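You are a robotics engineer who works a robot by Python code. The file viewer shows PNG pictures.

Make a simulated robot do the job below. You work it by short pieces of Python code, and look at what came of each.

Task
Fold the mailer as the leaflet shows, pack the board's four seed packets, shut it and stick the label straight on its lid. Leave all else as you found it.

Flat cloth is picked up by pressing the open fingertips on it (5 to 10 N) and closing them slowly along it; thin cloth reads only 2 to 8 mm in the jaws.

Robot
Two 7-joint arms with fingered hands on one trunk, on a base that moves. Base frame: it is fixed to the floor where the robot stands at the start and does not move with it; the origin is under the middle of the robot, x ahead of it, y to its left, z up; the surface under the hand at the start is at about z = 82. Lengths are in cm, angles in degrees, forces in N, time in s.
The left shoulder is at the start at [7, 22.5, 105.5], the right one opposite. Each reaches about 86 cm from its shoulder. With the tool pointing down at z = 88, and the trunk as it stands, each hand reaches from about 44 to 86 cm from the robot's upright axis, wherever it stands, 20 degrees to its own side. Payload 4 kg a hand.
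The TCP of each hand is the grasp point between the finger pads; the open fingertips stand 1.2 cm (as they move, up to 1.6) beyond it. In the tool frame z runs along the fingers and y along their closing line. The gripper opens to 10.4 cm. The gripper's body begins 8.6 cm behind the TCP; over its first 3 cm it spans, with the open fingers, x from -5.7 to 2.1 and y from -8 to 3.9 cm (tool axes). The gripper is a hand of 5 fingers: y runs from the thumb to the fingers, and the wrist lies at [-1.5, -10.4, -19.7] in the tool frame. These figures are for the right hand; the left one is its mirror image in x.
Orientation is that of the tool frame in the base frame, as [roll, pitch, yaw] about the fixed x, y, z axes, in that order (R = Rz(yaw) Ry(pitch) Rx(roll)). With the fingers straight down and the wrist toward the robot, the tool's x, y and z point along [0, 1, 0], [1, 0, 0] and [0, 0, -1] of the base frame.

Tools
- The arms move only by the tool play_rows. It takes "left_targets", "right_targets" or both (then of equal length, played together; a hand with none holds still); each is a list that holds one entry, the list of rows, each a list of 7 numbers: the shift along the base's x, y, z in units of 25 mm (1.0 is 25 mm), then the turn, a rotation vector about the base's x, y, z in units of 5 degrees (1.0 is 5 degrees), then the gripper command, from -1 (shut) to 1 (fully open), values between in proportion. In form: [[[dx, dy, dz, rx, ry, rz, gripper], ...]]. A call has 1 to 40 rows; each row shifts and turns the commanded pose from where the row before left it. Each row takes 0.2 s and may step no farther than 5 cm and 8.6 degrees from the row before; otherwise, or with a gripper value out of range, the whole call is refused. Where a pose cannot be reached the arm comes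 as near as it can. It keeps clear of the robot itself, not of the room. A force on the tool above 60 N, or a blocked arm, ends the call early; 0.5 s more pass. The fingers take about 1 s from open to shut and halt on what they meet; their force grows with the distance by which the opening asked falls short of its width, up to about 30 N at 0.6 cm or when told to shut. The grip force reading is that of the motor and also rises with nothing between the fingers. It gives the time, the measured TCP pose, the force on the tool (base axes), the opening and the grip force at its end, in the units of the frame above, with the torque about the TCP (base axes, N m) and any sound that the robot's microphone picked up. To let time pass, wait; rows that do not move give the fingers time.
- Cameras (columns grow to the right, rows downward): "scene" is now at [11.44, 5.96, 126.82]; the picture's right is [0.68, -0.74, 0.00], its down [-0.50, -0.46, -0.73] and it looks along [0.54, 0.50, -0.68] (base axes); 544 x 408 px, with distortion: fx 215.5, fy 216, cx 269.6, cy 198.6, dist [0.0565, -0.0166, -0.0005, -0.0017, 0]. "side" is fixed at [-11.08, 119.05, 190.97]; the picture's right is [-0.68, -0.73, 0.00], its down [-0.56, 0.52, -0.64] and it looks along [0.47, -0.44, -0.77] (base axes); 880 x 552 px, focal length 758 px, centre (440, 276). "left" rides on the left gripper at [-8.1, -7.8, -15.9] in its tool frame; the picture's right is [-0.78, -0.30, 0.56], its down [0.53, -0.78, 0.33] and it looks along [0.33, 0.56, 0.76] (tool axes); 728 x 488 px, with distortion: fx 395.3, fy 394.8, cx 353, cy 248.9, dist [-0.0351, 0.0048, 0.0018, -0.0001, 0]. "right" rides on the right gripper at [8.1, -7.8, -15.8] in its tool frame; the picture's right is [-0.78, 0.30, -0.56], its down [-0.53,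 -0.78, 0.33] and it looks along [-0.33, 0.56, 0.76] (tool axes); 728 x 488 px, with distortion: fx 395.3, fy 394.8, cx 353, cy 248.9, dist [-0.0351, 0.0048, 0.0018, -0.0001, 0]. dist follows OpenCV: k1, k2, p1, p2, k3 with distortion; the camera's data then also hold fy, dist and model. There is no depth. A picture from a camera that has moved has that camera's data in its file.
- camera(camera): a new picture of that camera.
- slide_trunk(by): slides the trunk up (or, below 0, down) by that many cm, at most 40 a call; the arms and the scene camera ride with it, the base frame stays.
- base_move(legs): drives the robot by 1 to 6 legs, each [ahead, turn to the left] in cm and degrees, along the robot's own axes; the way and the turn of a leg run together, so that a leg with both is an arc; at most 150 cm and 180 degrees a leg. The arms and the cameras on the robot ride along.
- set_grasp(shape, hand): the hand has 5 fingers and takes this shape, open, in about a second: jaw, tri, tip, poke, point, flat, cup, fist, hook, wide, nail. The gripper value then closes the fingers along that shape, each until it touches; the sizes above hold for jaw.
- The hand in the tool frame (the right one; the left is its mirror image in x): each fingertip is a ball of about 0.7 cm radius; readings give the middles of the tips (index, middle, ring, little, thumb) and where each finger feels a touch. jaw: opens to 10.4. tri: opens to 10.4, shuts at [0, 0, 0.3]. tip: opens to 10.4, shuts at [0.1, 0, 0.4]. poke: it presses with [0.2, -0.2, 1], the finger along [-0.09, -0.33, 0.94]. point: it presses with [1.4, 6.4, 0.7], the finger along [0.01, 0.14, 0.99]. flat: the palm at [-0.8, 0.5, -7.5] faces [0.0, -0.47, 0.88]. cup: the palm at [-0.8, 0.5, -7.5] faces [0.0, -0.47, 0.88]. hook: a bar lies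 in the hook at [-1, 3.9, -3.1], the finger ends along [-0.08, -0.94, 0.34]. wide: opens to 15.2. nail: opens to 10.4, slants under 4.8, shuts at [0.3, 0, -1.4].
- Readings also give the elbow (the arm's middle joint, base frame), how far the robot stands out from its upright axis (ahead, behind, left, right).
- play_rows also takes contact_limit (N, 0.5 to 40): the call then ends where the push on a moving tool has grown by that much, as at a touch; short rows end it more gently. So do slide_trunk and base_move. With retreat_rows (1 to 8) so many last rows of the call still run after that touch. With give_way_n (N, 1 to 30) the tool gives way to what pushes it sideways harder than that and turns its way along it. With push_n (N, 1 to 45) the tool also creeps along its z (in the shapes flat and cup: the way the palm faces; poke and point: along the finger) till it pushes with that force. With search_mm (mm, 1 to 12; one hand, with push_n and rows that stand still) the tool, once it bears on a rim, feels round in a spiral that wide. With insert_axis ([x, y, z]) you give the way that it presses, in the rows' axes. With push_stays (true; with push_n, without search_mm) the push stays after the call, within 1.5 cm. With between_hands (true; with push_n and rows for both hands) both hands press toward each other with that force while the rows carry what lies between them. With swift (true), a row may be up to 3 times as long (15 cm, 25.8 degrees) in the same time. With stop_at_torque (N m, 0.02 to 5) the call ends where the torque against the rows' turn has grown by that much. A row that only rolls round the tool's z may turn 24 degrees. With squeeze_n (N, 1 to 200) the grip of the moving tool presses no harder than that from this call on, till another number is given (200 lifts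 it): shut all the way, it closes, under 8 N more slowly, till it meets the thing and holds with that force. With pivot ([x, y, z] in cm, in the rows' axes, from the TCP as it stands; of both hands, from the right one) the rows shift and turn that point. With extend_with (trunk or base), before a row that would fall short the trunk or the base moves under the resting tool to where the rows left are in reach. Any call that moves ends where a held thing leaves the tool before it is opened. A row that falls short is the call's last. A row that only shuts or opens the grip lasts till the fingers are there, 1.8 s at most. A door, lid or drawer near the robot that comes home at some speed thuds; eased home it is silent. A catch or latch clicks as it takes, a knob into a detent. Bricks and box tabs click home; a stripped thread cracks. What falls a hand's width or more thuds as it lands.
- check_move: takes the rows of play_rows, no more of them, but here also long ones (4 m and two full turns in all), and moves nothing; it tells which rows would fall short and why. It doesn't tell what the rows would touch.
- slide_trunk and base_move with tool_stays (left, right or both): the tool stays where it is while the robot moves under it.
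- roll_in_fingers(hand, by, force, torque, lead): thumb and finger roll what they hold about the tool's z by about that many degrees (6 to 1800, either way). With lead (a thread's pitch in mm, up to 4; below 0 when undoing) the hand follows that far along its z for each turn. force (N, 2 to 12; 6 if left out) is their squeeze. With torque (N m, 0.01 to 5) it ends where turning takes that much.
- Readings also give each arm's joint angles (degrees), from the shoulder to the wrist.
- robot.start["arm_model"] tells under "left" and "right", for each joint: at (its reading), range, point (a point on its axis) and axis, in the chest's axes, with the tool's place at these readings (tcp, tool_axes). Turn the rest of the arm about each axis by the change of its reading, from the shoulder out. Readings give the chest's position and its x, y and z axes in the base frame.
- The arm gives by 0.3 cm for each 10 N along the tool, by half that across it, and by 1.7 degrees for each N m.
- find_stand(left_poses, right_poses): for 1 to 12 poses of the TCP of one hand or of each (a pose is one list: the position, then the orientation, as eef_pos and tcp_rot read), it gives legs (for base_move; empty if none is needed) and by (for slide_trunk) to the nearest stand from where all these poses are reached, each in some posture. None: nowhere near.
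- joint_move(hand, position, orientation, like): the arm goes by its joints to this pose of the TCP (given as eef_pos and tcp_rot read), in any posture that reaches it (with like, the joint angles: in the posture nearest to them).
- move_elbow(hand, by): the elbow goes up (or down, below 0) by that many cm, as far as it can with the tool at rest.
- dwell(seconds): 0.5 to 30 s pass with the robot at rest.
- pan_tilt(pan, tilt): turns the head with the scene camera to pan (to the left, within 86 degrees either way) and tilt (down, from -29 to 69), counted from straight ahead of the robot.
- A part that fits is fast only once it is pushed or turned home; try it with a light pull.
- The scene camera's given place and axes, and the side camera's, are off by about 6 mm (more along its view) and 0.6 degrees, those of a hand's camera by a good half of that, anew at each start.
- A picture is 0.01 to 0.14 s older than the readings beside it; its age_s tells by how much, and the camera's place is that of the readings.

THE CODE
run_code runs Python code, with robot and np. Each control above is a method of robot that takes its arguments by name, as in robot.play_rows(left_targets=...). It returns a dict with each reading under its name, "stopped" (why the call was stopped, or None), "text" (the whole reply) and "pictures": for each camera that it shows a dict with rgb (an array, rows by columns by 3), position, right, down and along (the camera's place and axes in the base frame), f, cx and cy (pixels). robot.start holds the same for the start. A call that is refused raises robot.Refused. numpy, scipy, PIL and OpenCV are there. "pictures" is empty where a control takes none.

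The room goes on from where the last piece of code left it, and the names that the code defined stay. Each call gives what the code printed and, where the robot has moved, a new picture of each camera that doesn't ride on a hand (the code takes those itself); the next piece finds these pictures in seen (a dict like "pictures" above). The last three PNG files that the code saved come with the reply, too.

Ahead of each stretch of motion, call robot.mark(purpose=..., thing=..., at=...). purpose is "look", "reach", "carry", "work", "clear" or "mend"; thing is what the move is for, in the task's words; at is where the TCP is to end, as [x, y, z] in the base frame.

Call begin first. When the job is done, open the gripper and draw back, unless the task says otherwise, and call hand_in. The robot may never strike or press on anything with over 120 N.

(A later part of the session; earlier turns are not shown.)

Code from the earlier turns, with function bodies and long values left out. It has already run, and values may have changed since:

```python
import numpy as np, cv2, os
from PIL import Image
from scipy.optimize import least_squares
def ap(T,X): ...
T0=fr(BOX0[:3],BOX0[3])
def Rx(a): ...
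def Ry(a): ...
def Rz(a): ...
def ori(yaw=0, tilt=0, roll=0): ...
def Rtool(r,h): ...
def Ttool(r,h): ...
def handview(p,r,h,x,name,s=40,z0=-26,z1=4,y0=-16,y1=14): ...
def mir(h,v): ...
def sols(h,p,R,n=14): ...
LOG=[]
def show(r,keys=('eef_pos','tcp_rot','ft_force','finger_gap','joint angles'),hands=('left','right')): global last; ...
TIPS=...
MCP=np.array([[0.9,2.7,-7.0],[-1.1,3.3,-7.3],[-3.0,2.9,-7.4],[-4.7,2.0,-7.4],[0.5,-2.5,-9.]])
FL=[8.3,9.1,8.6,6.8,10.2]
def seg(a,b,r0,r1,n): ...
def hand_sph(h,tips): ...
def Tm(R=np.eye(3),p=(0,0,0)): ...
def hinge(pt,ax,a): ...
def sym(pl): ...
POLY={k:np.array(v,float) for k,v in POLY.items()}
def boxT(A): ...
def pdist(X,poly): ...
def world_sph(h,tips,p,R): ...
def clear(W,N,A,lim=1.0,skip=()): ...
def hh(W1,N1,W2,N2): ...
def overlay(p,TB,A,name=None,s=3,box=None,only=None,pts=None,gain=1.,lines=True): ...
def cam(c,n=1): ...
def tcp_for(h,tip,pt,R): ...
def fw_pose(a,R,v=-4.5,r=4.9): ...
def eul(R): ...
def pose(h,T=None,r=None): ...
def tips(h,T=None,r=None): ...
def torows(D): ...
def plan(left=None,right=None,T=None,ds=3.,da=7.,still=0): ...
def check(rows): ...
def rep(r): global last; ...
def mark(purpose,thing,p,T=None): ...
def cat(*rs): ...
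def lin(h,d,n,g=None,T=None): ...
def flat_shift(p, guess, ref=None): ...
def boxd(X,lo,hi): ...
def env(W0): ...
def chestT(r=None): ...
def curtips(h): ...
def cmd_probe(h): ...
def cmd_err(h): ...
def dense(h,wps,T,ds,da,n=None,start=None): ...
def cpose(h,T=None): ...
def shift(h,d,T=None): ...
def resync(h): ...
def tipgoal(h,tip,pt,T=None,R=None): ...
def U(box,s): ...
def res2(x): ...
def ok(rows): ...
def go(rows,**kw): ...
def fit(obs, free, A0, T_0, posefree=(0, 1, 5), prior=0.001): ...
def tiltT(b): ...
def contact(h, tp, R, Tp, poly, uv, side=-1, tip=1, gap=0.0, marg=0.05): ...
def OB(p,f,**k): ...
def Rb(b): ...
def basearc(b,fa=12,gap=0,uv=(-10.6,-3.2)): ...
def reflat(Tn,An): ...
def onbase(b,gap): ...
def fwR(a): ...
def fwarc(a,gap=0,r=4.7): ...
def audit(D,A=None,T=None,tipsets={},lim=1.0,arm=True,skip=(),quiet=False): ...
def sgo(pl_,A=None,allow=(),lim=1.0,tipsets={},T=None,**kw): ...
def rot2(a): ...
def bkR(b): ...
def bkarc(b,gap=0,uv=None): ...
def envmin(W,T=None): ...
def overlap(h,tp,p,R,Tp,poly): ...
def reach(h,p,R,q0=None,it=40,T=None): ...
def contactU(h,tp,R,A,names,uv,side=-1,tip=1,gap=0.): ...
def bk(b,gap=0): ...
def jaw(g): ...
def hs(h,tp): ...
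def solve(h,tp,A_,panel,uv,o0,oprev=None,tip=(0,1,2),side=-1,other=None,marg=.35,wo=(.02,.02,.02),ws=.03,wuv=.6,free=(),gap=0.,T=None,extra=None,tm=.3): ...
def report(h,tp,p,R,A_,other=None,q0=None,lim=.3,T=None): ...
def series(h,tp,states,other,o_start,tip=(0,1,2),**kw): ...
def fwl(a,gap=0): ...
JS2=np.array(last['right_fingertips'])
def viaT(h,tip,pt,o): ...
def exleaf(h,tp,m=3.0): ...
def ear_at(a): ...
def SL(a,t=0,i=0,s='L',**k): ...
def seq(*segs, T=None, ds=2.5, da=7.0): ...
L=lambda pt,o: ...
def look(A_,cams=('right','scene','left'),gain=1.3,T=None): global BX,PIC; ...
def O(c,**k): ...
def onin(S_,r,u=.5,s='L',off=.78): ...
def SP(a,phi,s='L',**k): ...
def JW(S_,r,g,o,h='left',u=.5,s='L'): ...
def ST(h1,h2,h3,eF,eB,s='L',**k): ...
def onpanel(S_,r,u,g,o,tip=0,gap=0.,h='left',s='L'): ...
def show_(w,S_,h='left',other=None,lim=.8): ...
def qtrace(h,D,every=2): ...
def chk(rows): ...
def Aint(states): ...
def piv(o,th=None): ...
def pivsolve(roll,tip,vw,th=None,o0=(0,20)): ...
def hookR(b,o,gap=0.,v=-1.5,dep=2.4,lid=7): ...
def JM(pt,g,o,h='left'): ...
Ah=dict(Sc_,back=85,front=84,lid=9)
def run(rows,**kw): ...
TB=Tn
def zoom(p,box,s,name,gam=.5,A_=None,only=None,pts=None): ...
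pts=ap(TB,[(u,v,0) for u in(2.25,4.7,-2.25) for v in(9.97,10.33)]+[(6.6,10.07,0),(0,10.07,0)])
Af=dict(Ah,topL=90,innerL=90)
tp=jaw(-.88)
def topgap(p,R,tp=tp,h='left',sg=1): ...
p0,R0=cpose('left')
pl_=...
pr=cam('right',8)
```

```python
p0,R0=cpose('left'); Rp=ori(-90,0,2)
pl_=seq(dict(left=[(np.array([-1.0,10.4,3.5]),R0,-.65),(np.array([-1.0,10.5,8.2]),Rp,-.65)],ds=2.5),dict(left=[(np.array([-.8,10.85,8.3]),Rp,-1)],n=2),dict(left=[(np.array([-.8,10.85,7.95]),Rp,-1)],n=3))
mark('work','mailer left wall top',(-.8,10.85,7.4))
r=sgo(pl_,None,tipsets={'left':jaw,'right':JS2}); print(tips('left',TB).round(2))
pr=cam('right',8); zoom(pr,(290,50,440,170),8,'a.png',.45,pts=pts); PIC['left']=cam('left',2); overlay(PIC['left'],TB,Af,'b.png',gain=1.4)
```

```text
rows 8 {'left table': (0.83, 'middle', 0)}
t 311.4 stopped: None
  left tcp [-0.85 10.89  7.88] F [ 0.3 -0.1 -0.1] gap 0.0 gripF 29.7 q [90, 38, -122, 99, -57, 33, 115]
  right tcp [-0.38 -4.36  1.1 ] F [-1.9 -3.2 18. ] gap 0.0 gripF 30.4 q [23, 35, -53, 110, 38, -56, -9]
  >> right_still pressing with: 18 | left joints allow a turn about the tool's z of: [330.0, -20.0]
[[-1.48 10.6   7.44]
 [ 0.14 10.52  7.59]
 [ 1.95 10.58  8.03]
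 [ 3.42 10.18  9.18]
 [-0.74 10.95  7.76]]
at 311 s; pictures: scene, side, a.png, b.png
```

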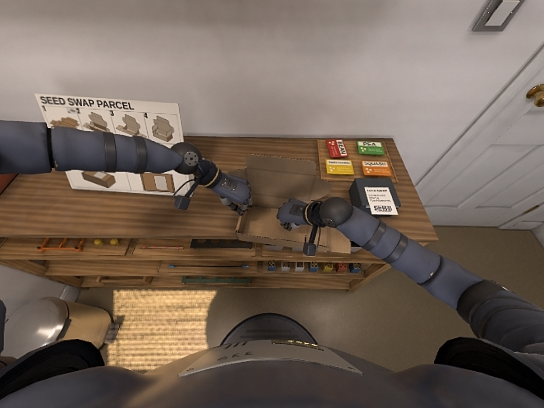

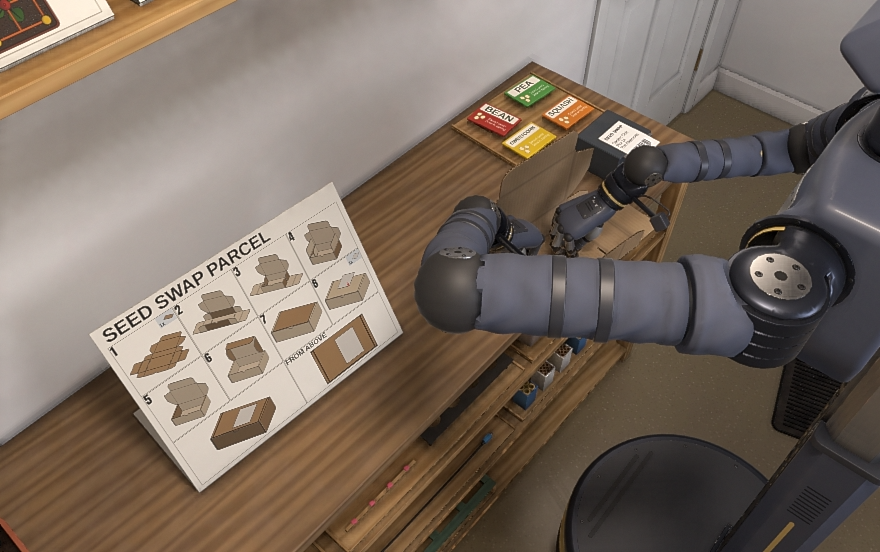

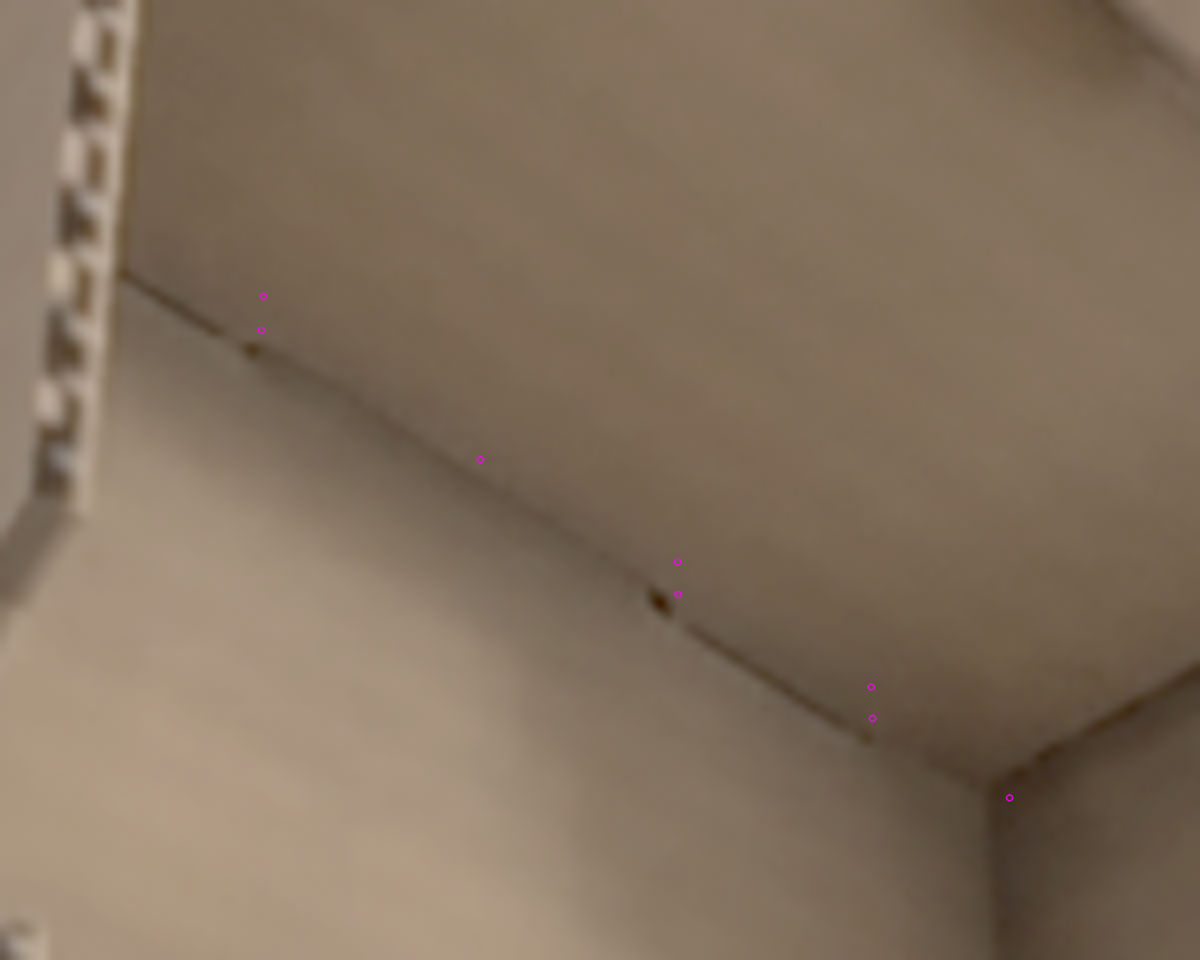

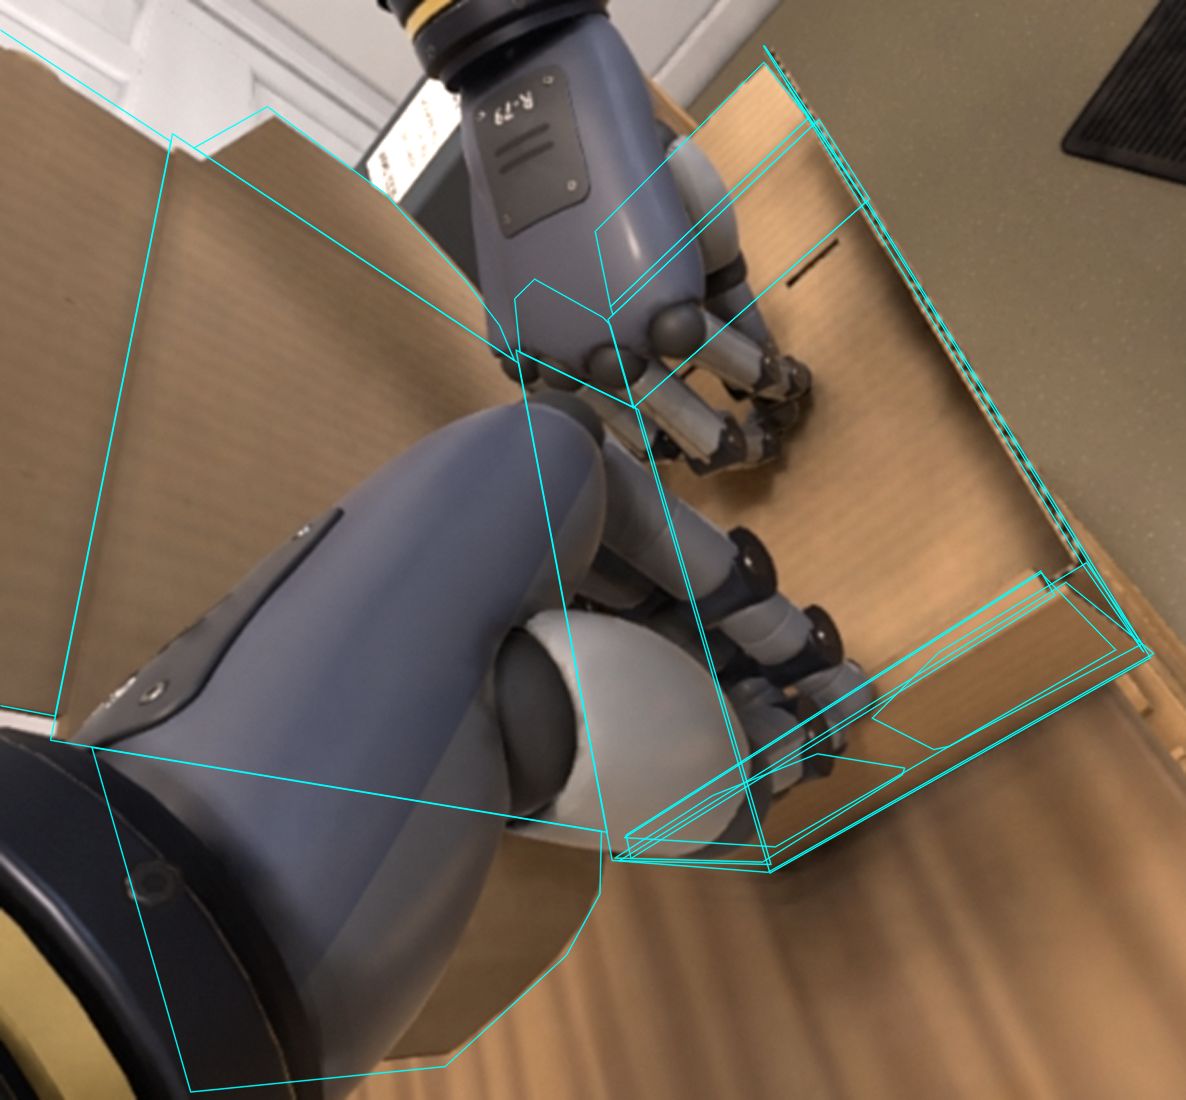

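```python
A=dict(Af)
rep(last)
pr=cam('right',8); zoom(pr,(290,50,440,170),8,'a.png',.45)
ps=cam('scene',3); Image.fromarray(ps['rgb'].astype(np.uint8)).resize((1088,816),Image.BICUBIC).save('b.png')
pd=cam('side',3); Image.fromarray(pd['rgb'].astype(np.uint8)).resize((1320,828),Image.BICUBIC).save('c.png')
print(tips('left',TB).round(2)); print(tips('right',TB).round(2))
```

```text
t 311.4 stopped: None
  left tcp [-0.85 10.89  7.88] F [ 0.3 -0.1 -0.1] gap 0.0 gripF 29.7 q [90, 38, -122, 99, -57, 33, 115]
  right tcp [-0.38 -4.36  1.1 ] F [-1.9 -3.2 18. ] gap 0.0 gripF 30.4 q [23, 35, -53, 110, 38, -56, -9]
  >> right_still pressing with: 18 | left joints allow a turn about the tool's z of: [330.0, -20.0]
[[-1.48 10.6   7.44]
 [ 0.14 10.52  7.59]
 [ 1.95 10.58  8.03]
 [ 3.42 10.18  9.18]
 [-0.74 10.95  7.76]]
[[-1.11 -4.85  1.  ]
 [ 0.64 -4.09  0.95]
 [ 2.31 -5.05  1.26]
 [ 3.73 -5.27  2.86]
 [-0.02 -3.9   1.23]]
at 311 s; pictures: a.png, b.png, c.png
```

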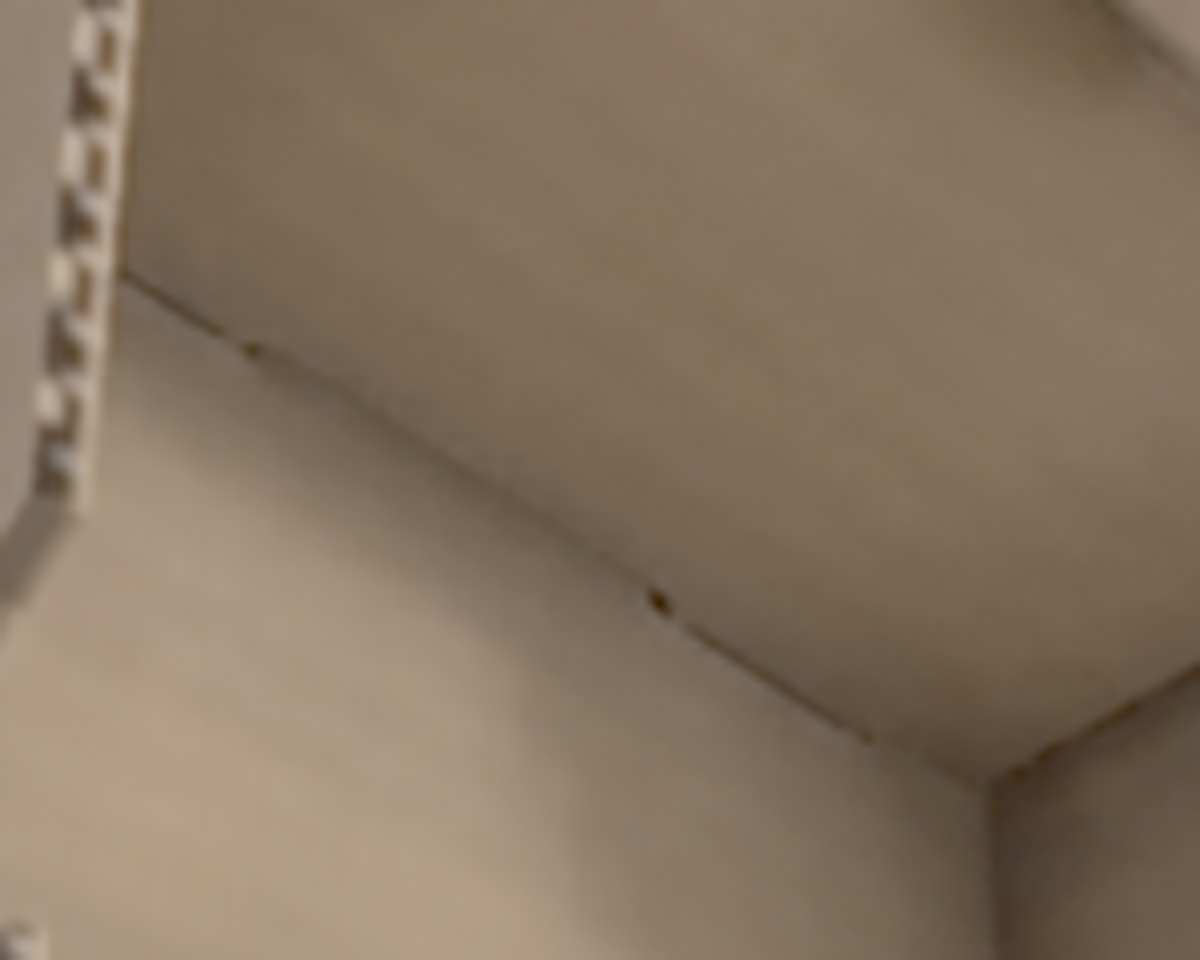

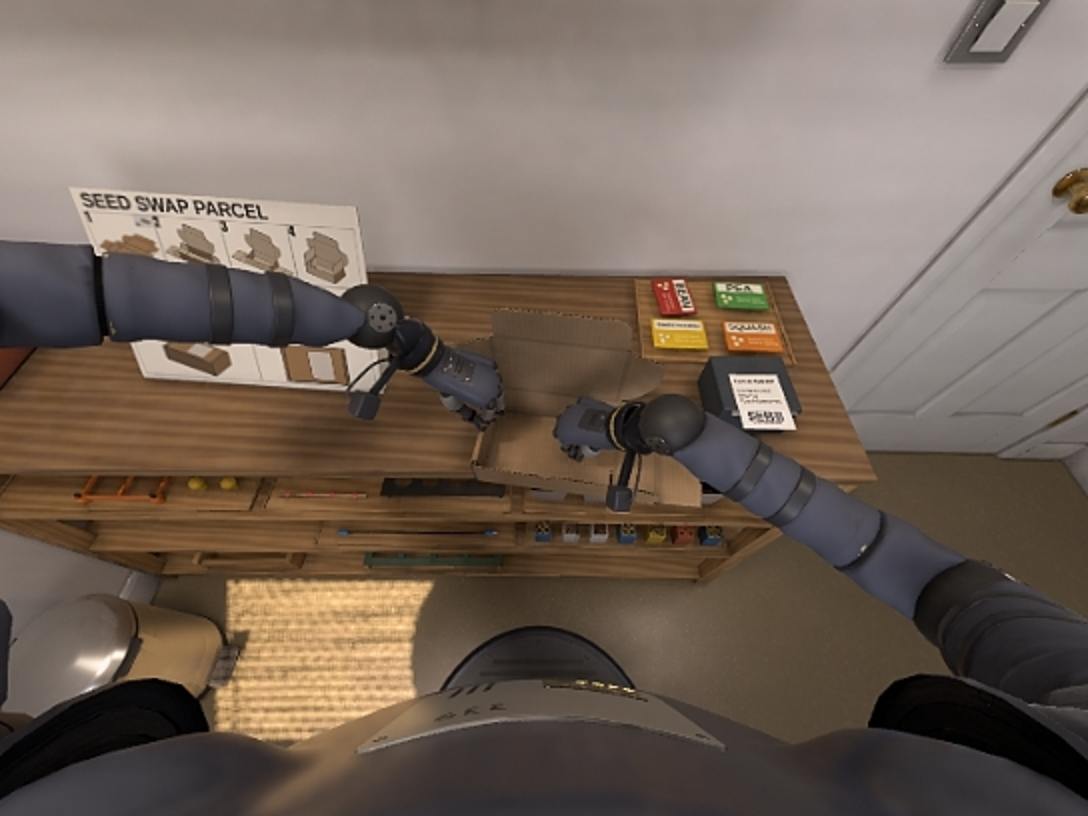

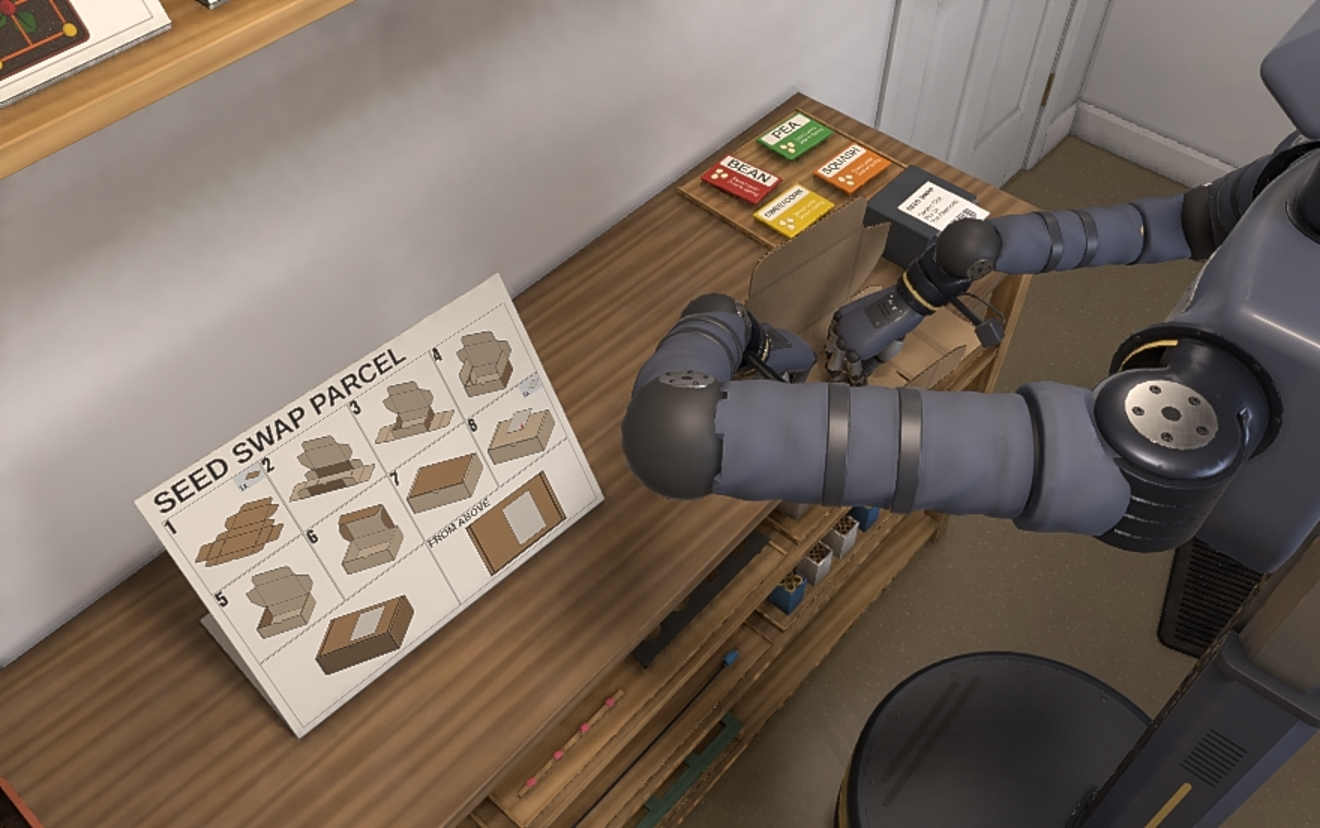

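```python
print([ (i,l) for i,t in enumerate(LOG) for l in t.split('\n') if any(k in l.lower() for k in('click','sound','heard','thud'))])
mark('work','mailer left wall top',(-.85,10.7,7.3))
r=run(cat(lin('left',(0,-.15,-.25),2),lin('left',(0,0,0),7)),push_n=22)
print(tips('left',TB).round(2)); print(r['text'][-900:])
pr=cam('right',8); zoom(pr,(290,50,440,170),8,'a.png',.45)
```

```text
[]
t 313.3 stopped: None
  left tcp [-0.75 10.44  7.65] F [-3.   0.7 21.9] gap 0.0 gripF 30.1 q [90, 38, -121, 98, -56, 33, 114]
  right tcp [-0.39 -4.37  1.1 ] F [ 1.3 -3.7 17.9] gap 0.0 gripF 30.1 q [23, 34, -53, 110, 38, -56, -9]
  >> left_mean force: [-3.18, 0.6, 21.09] | left_touch: [[-0.61, 0.22, 0.68], -, -, -, -] | right_mean force: [0.61, -3.05, 17.88] | right_still pressing with: 18 | left joints allow a turn about the tool's z of: [330.0, -20.0] | heard: click, click
[[-1.29 10.3   7.37]
 [ 0.34 10.06  7.34]
 [ 2.04 10.13  7.8 ]
 [ 3.52  9.75  8.95]
 [-0.6  10.35  7.67]]
114.3]
left_elbow: [26.78, 81.78, 125.58]
right_eef_pos: [42.09, 35.49, 83.23]
right_tcp_rot: [178.0, 7.2, 157.7]
right_ft_force: [1.2, -3.7, 17.9]
right_mean force: [0.61, -3.05, 17.88]
right_still pressing with: 18
right_torque: [0.0, -0.12, -0.01]
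right_finger_gap: 0.0
right_grip_force: 30.1
right_shape: jaw
right_fingertips: [[0.52, -0.72, 0.01], [-0.84, 0.6, 0.28], [-2.77, 0.28, 0.19], [-4.36, 0.62, -1.21], [-0.2, 0.56, -0.09]]
right_joint angles: [23.2, 34.5, -52.7, 109.7, 37.8, -55.7, -9.2]
right_elbow: [21.15, -0.69, 101.01]
left joints allow a turn about the tool's z of: [330.0, -20.0]
trunk travel left (down, up): [-76.3, 17.7]
robot x, y, heading: [-2.82, 36.75, 6.4]
stands out: [53.8, 27.0, 49.2, 47.6]
chest position: [-2.91, 36.53, 126.57]
chest axes: [[0.9937, 0.1122, 0.004], [-0.1122, 0.9937, 0.0004], [-0.0039, -0.0009, 1.0]]
head pan, tilt: [0.0, 55.9]
heard: click, click
at 313 s; pictures: scene, side, a.png
```

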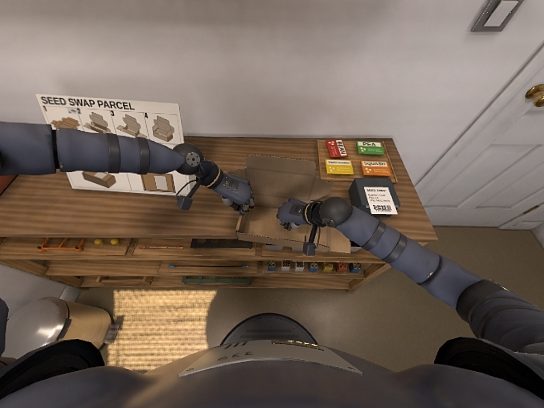

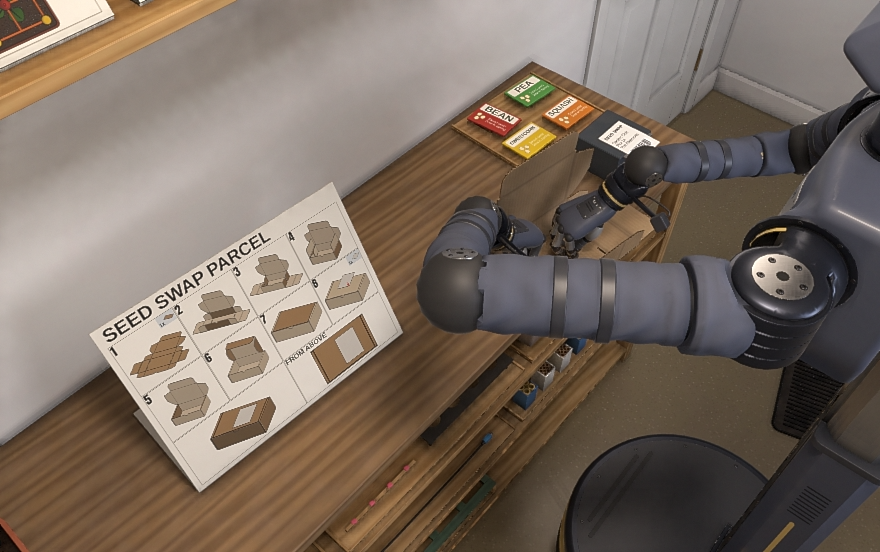

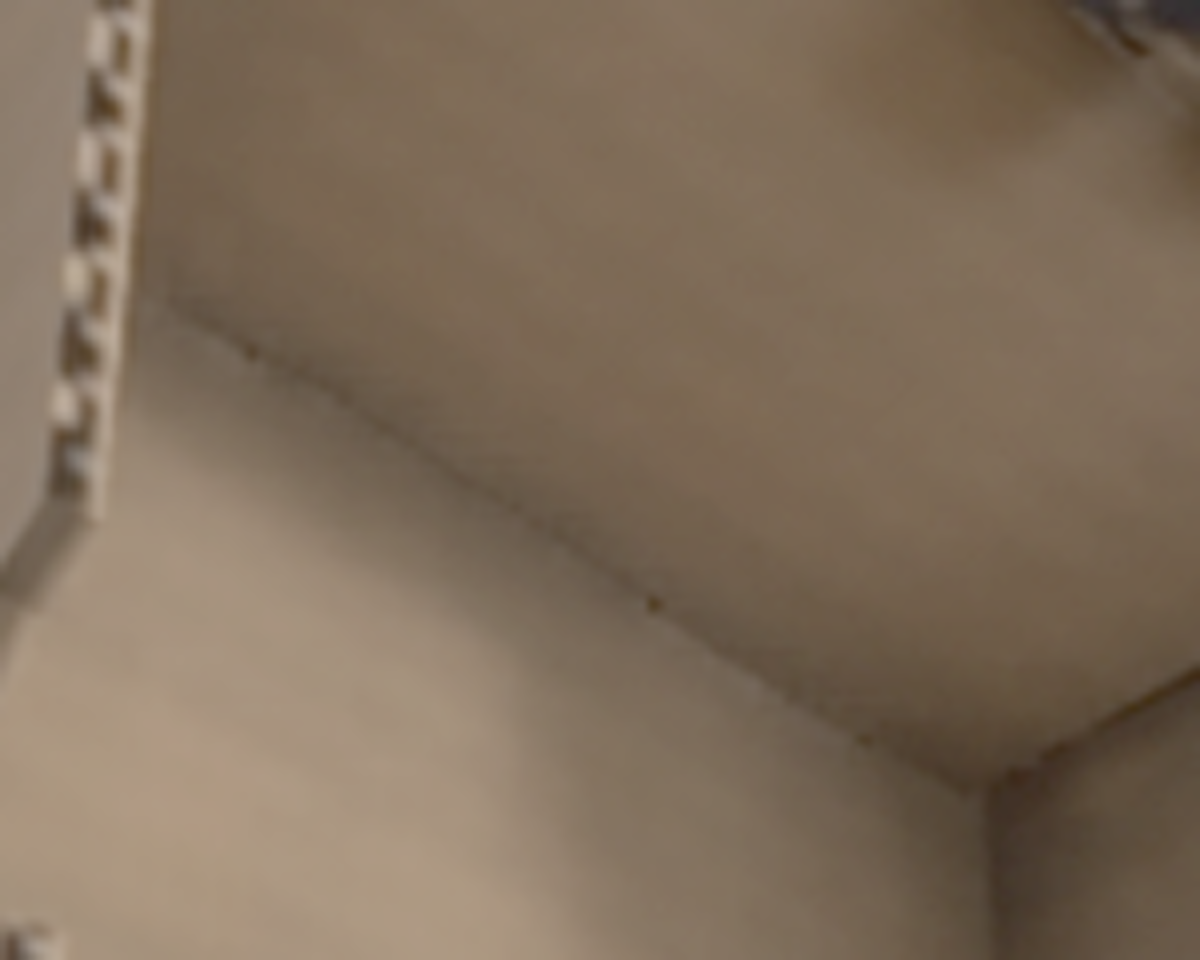

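```python
print(POLY['earFR'].round(2).tolist()); print(POLY['dustR'].round(2).tolist()); print(POLY['tuck'].round(2).tolist()); print(POLY['innerR'].round(2).tolist())
print({k:np.round(v,1).tolist() for k,v in TIPS.items()})
look(A,cams=('left','scene','right'))
```

```text
[[-6.95, -10.52], [-12.8, -10.52], [-12.55, -14.25], [-11.18, -16.75], [-7.3, -16.75], [-6.95, -16.4]]
[[13.2, -9.75], [25.35, -9.75], [23.4, -15.15], [18.8, -15.15], [15.2, -13.05], [13.7, -11.5]]
[[25.95, 9.3], [30.2, 9.3], [31.3, 8.8], [31.9, 7.5], [31.9, -7.5], [31.3, -8.8], [30.2, -9.3], [25.95, -9.3]]
[[-6.45, -17.85], [6.45, -17.85], [6.05, -23.95], [-6.05, -23.95]]
{'flat': [[1.1, 9.3, -2.0], [-1.0, 10.6, -1.9], [-3.3, 9.8, -2.3], [-5.5, 7.3, -3.3], [4.0, 5.8, -4.7]], 'jaw': [[0.6, 5.8, 0.3], [-1.1, 5.9, 0.4], [-2.8, 6.0, 0.0], [-4.3, 5.7, -1.9], [0.0, -6.0, 0.2]], 'jawshut': [[0.6, 0.7, 0.4], [-1.1, 0.7, 0.4], [-2.7, 0.8, 0.0], [-4.2, 1.0, -1.2], [0.0, -0.8, 0.3]]}
{'left': ((0, 0, 530, 488), 2.254), 'scene': ((211, 139, 365, 267), 6), 'right': ((132, 0, 728, 488), 2.181)}
at 313 s; pictures: a.png, b.png, c.png
```

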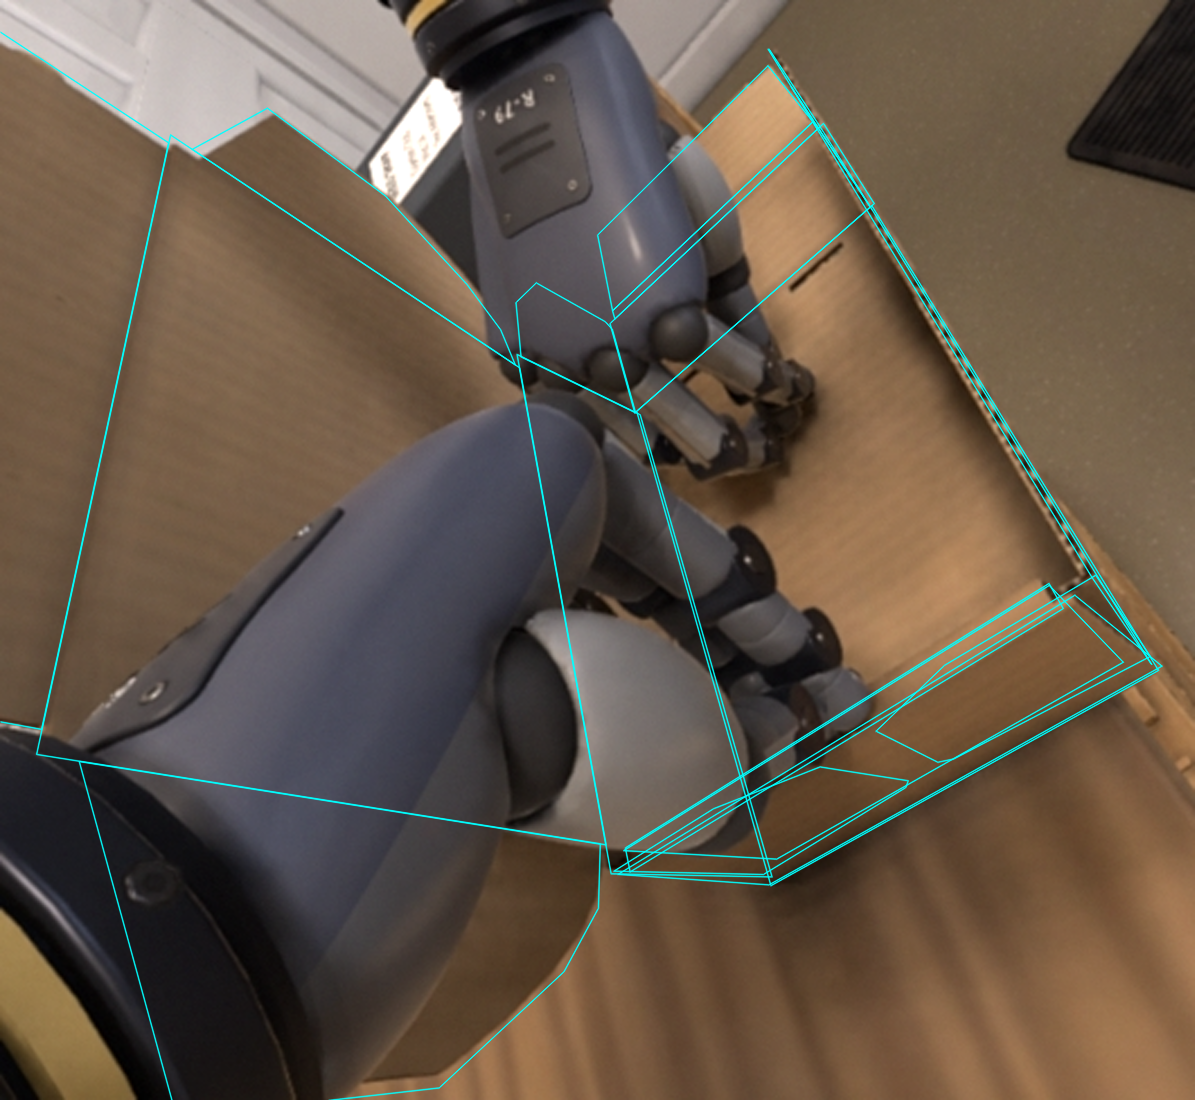

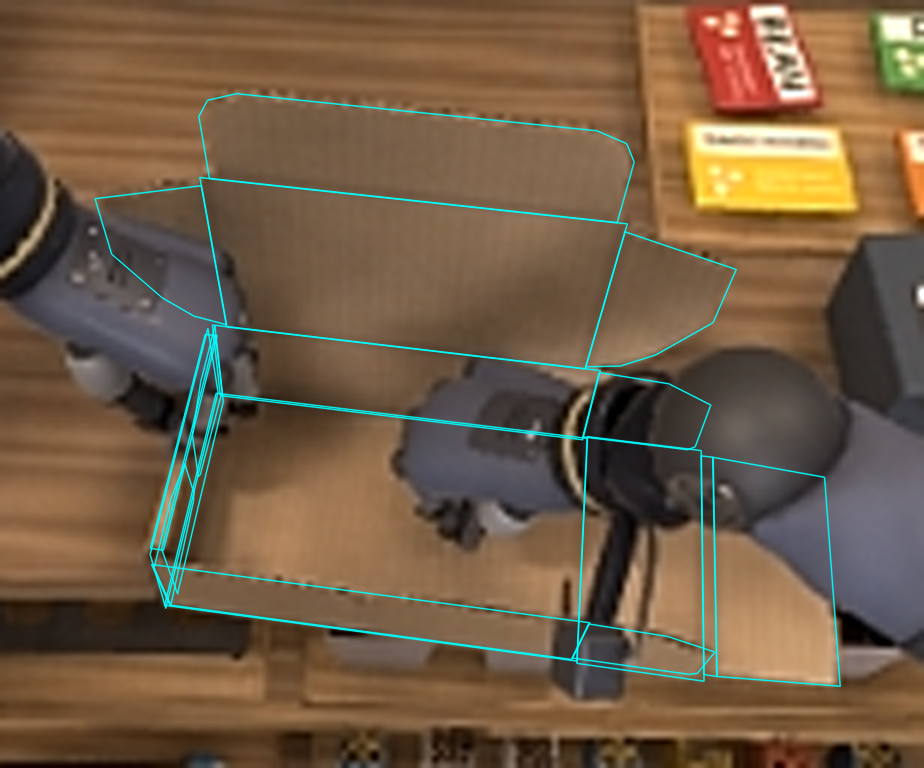

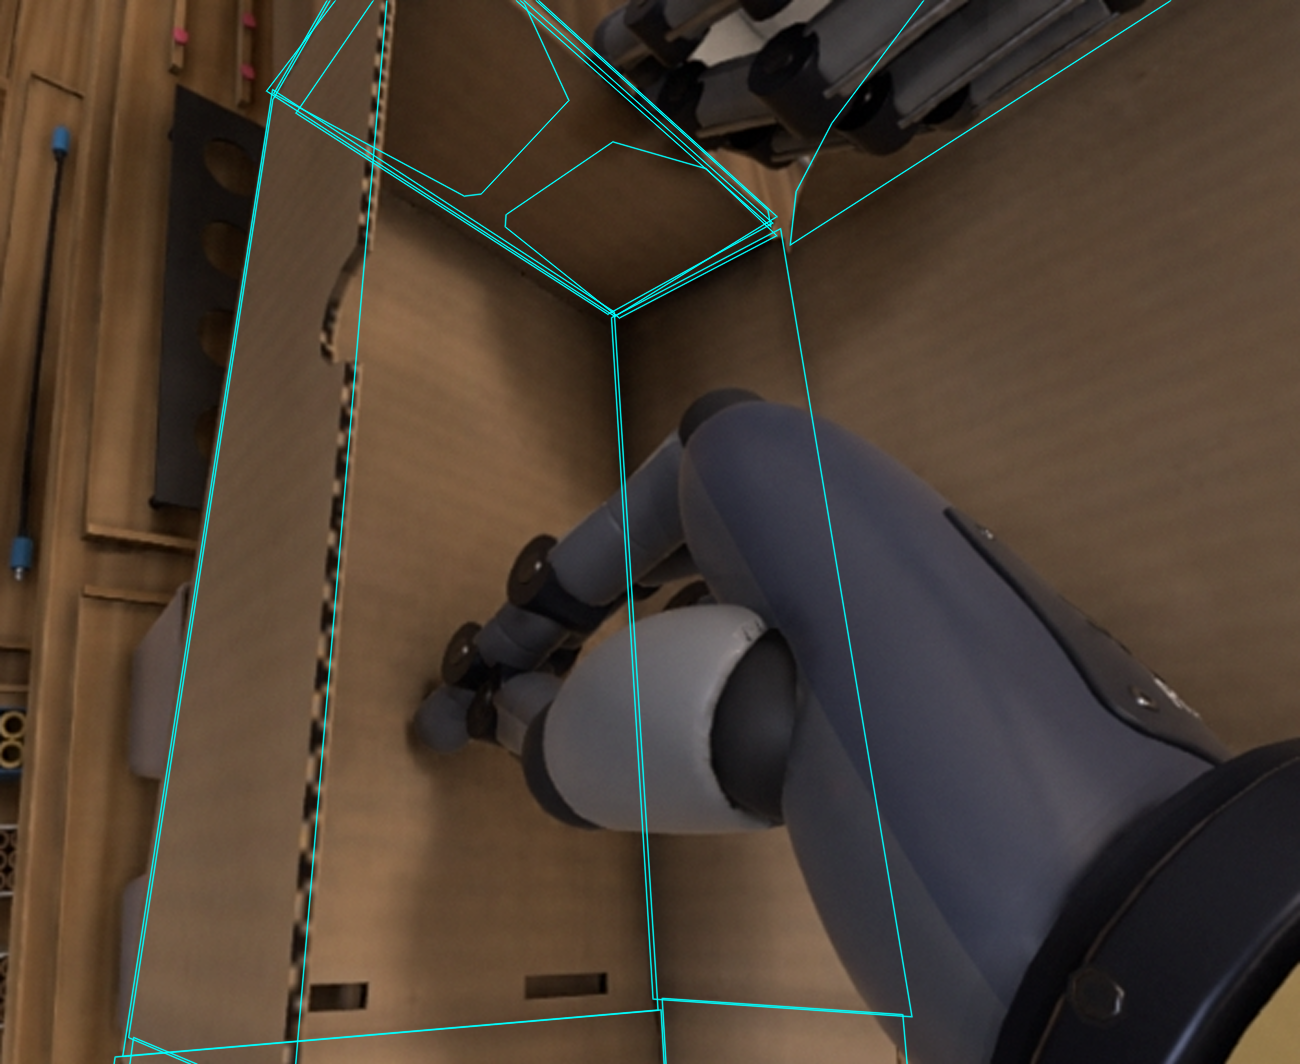

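```python
print(MCP, FL)
def solve2(h,A_,cons,o0,xprev=None,g0=1.,other=None,marg=.5,wo=(.02,.02,.02),ws=.02,wg=.3,mfar={},wuv=.5,T=None,tm=.4,extra=None):
    # cons: (panel, uv, digits, side, gap)
    T=TB if T is None else T; B=boxT(A_); Bi={k:np.linalg.inv(v) for k,v in B.items()}; T0T=np.linalg.inv(T0)@T
    sh=ap(np.linalg.inv(T)@chestT(),(7,22.5 if h=='left' else -22.5,0)); wr=mir(h,[-1.5,-10.4,-19.7]); o0=np.array(o0,float)
    Sa,N=hand_sph(h,jaw(1)); Sm,_=hand_sph(h,jaw(0)); Sb,_=hand_sph(h,jaw(-1))
    SS=lambda g:Sm+g*(Sa-Sb)/2+g*g*((Sa+Sb)/2-Sm)
    dig={k:np.zeros(len(Sa),bool) for k in B}
    for k,uv,ds_,side,gap in cons:
        for i in ds_: dig[k][i*14+8:i*14+14]=True
    op=o0 if xprev is None else xprev[3:6]
    def f(x):
        R=ori(*x[3:6]); p=x[:3]; g=x[6]; S_=SS(g); W=S_[:,:3]@R.T+p; r=[(g-g0)*wg]
        for k,uv,ds_,side,gap in cons:
            X=ap(Bi[k],W[[i*14+13 for i in ds_]]); zz=X[:,2]*side; wgt=np.exp(-(zz-zz.min())/.25); wgt/=wgt.sum()
            r+=[*((wgt@X[:,:2]-uv)*wuv)]
            Y=ap(Bi[k],W[dig[k]]); d=pdist(Y,POLY[k])-S_[dig[k],3]; r+=[(d.min()-gap+.05)*4,3*max(.6-zz.min(),0)]
        for k,Ti in Bi.items():
            d=pdist(ap(Ti,W),POLY[k])-S_[:,3]; m=np.where(dig[k],-.1,mfar.get(k,marg))
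            r.append(3*np.sqrt((np.maximum(m-d,0)**2).sum()))
        for k,v in env(np.c_[ap(T0T,W),S_[:,3]]).items(): r.append(3*np.sqrt((np.maximum((tm if k=='table' else 1.8)-v,0)**2).sum()))
        if other is not None:
            Dm=np.linalg.norm(W[:,None]-other[None,:,:3],axis=-1)-S_[:,3:4]-other[None,:,3]; r.append(2*np.sqrt((np.maximum(2.2-Dm.min(1),0)**2).sum()))
        w=R@wr+p-sh; L=np.linalg.norm(w); r+=[max(L-60,0),max(23.5-L,0)]
        r+=list((x[3:6]-o0)*wo)+list((x[3:6]-op)*ws)
        if extra: r+=list(extra(p,R,g))
        return np.array(r)
    gi=np.clip(g0,-.98,.98); R=ori(*o0); tp=mir(h,jaw(gi))
    p=np.mean([ap(B[k],(*uv,side*1.1))-R@tp[ds_[0]] for k,uv,ds_,side,gap in cons],0)
    s_=least_squares(f,np.r_[p,o0,gi],x_scale=[1,1,1,10,10,10,.2],max_nfev=50,ftol=1e-4,bounds=([-np.inf]*6+[-1],[np.inf]*6+[1]))
    return s_.x,s_.cost
HL=((-.6,4.2,1.1),ori(-72,0,5)); OL=world_sph('left',jaw(-1),np.array(HL[0]),HL[1])
print('holder',end=''); report('left',jaw(-1),np.array(HL[0]),HL[1],A,lim=1.5)
E=lambda f,b:dict(A,earFR=f,earBR=b)
th=lambda r=4.3,h=3.7,gap=0.:('earFR',(-6.68-h,-10.52-r),(4,),-1,gap)
fi=lambda r=4.3,h=3.7,gap=0.,d=(0,):('earBR',(6.68+h,-10.52-r),d,-1,gap)
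st=[(E(0,0),[th(gap=1.2)],(-28,10,15),1,{'earBR':1.}),(E(0,0),[th()],(-28,10,15),1,{'earBR':1.}),(E(25,0),[th()],(-28,10,15),1,{'earBR':1.}),(E(50,0),[th()],(-30,10,15),1,{'earBR':1.}),(E(72,0),[th()],(-33,10,15),1,{'earBR':1.}),
    (E(88,0),[th()],(-28,10,15),1,{'earBR':.9}),(E(92,0),[th(),fi(4.6)],(-20,10,15),.9,{}),(E(92,30),[th(),fi(4.5)],(-20,10,15),.4,{}),(E(95,60),[th(),fi()],(-15,8,15),0,{}),(E(98,90),[th(),fi()],(-5,5,15),-.3,{}),
    (E(120,120),[th(),fi()],(0,0,12),-.3,{}),(E(143,143),[th(),fi()],(0,0,10),.1,{}),(E(165,165),[th(),fi()],(0,0,8),.6,{})]
x=None;q=None;ER=[]
for S_,c_,o_,g_,mf in st:
    x,c=solve2('right',S_,c_,o_,x,g_,OL[0],mfar=mf,wg=3 if len(c_)==1 else .1); ER.append(x.copy())
    print(S_['earFR'],S_['earBR'],'o',x[3:6].round(),'g %.2f cost %.2f'%(x[6],c),end=''); q=report('right',jaw(x[6]),x[:3],ori(*x[3:6]),S_,OL,q,lim=.9)
```

```text
[[ 0.9  2.7 -7. ]
 [-1.1  3.3 -7.3]
 [-3.   2.9 -7.4]
 [-4.7  2.  -7.4]
 [ 0.5 -2.5 -9. ]] [8.3, 9.1, 8.6, 6.8, 10.2]
holder   tcp [-0.6  4.2  1.1] {'base': (-0.05, 'index'), 'topL': (1.37, 'thumb'), 'innerL': (1.37, 'thumb')} {'table': 0.1} hh None [96, 16, -146, 99, -18, -5, 103] 
0 0 o [-28.  10.  15.] g 1.00 cost 0.00   tcp [ -4.  -17.8   4.6] {} {} hh 13.9 [-20, 13, -23, 132, -33, -75, 69] 
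0 0 o [-28.  10.  15.] g 1.00 cost 0.00   tcp [ -2.8 -17.8   4.7] {'earFR': (-0.05, 'thumb')} {} hh 14.0 [-17, 15, -23, 131, -31, -77, 70] 
25 0 o [-28.  10.  15.] g 1.00 cost 0.00   tcp [ -0.9 -17.7   4.9] {'earFR': (-0.05, 'thumb')} {} hh 14.2 [-14, 15, -23, 128, -29, -78, 69] 
50 0 o [-29.  10.  15.] g 1.00 cost 0.00   tcp [  0.7 -17.    5.1] {'earFR': (-0.05, 'thumb')} {} hh 13.2 [-10, 13, -24, 126, -29, -79, 69] 
72 0 o [-31.  10.  15.] g 1.00 cost 0.00   tcp [  1.6 -15.8   5.2] {'earFR': (-0.05, 'thumb')} {} hh 11.9 [-8, 10, -25, 124, -32, -81, 70] 
88 0 o [-30.  10.  15.] g 1.00 cost 0.00   tcp [  2.1 -14.6   5.3] {'earFR': (-0.05, 'thumb'), 'earBR': (0.9, 'index')} {} hh 10.7 [-6, 10, -26, 122, -32, -81, 70] 
92 0 o [-19.   1.  20.] g 1.00 cost 0.46   tcp [  2.9 -13.2   3.2] {'earFR': (-0.03, 'thumb'), 'earBR': (0.06, 'index')} {} hh 10.6 [-3, 20, -24, 120, -6, -73, 66] 
92 30 o [-22.   2.  12.] g 0.53 cost 0.25   tcp [  1.3 -13.1   4.1] {'earFR': (-0.04, 'thumb'), 'earBR': (0.02, 'index')} {} hh 10.6 [0, 17, -29, 122, -15, -86, 65] 
95 60 o [-22.   1.  12.] g 0.03 cost 0.03   tcp [  0.4 -12.6   4.2] {'earFR': (-0.05, 'thumb'), 'earBR': (-0.05, 'index')} {} hh 10.4 [-1, 16, -30, 123, -16, -87, 66] 
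98 90 o [-11.   0.  14.] g -0.24 cost 0.04   tcp [ -0.  -11.4   4.3] {'earFR': (-0.05, 'thumb'), 'earBR': (-0.05, 'index')} {} hh 10.2 [1, 23, -31, 124, -4, -81, 62] 
120 120 o [-5. -1. 13.] g -0.21 cost 0.01   tcp [ 0.  -9.7  4.2] {'earFR': (-0.05, 'thumb'), 'earBR': (-0.05, 'index')} {} hh 8.5 [6, 25, -36, 122, 1, -81, 61] 
143 143 o [-4. -0. 11.] g 0.03 cost 0.01   tcp [ 0.  -8.2  4.2] {'earFR': (-0.05, 'thumb'), 'earBR': (-0.05, 'index')} {} hh 7.3 [8, 24, -40, 121, -1, -82, 62] 
165 165 o [-11.   6.  -3.] g 0.61 cost 0.42   tcp [ 0.3 -6.8  4.4] {'back': (0.81, 'middle'), 'lid': (0.49, 'middle'), 'earFR': (-0.06, 'thumb'), 'earBR': (0.04, 'index'), 'dustR': (0.77, 'middle')} {} hh 2.5 [9, 10, -44, 115, -26, -96, 56]
at 313 s; pictures: none, as the robot has not moved
```

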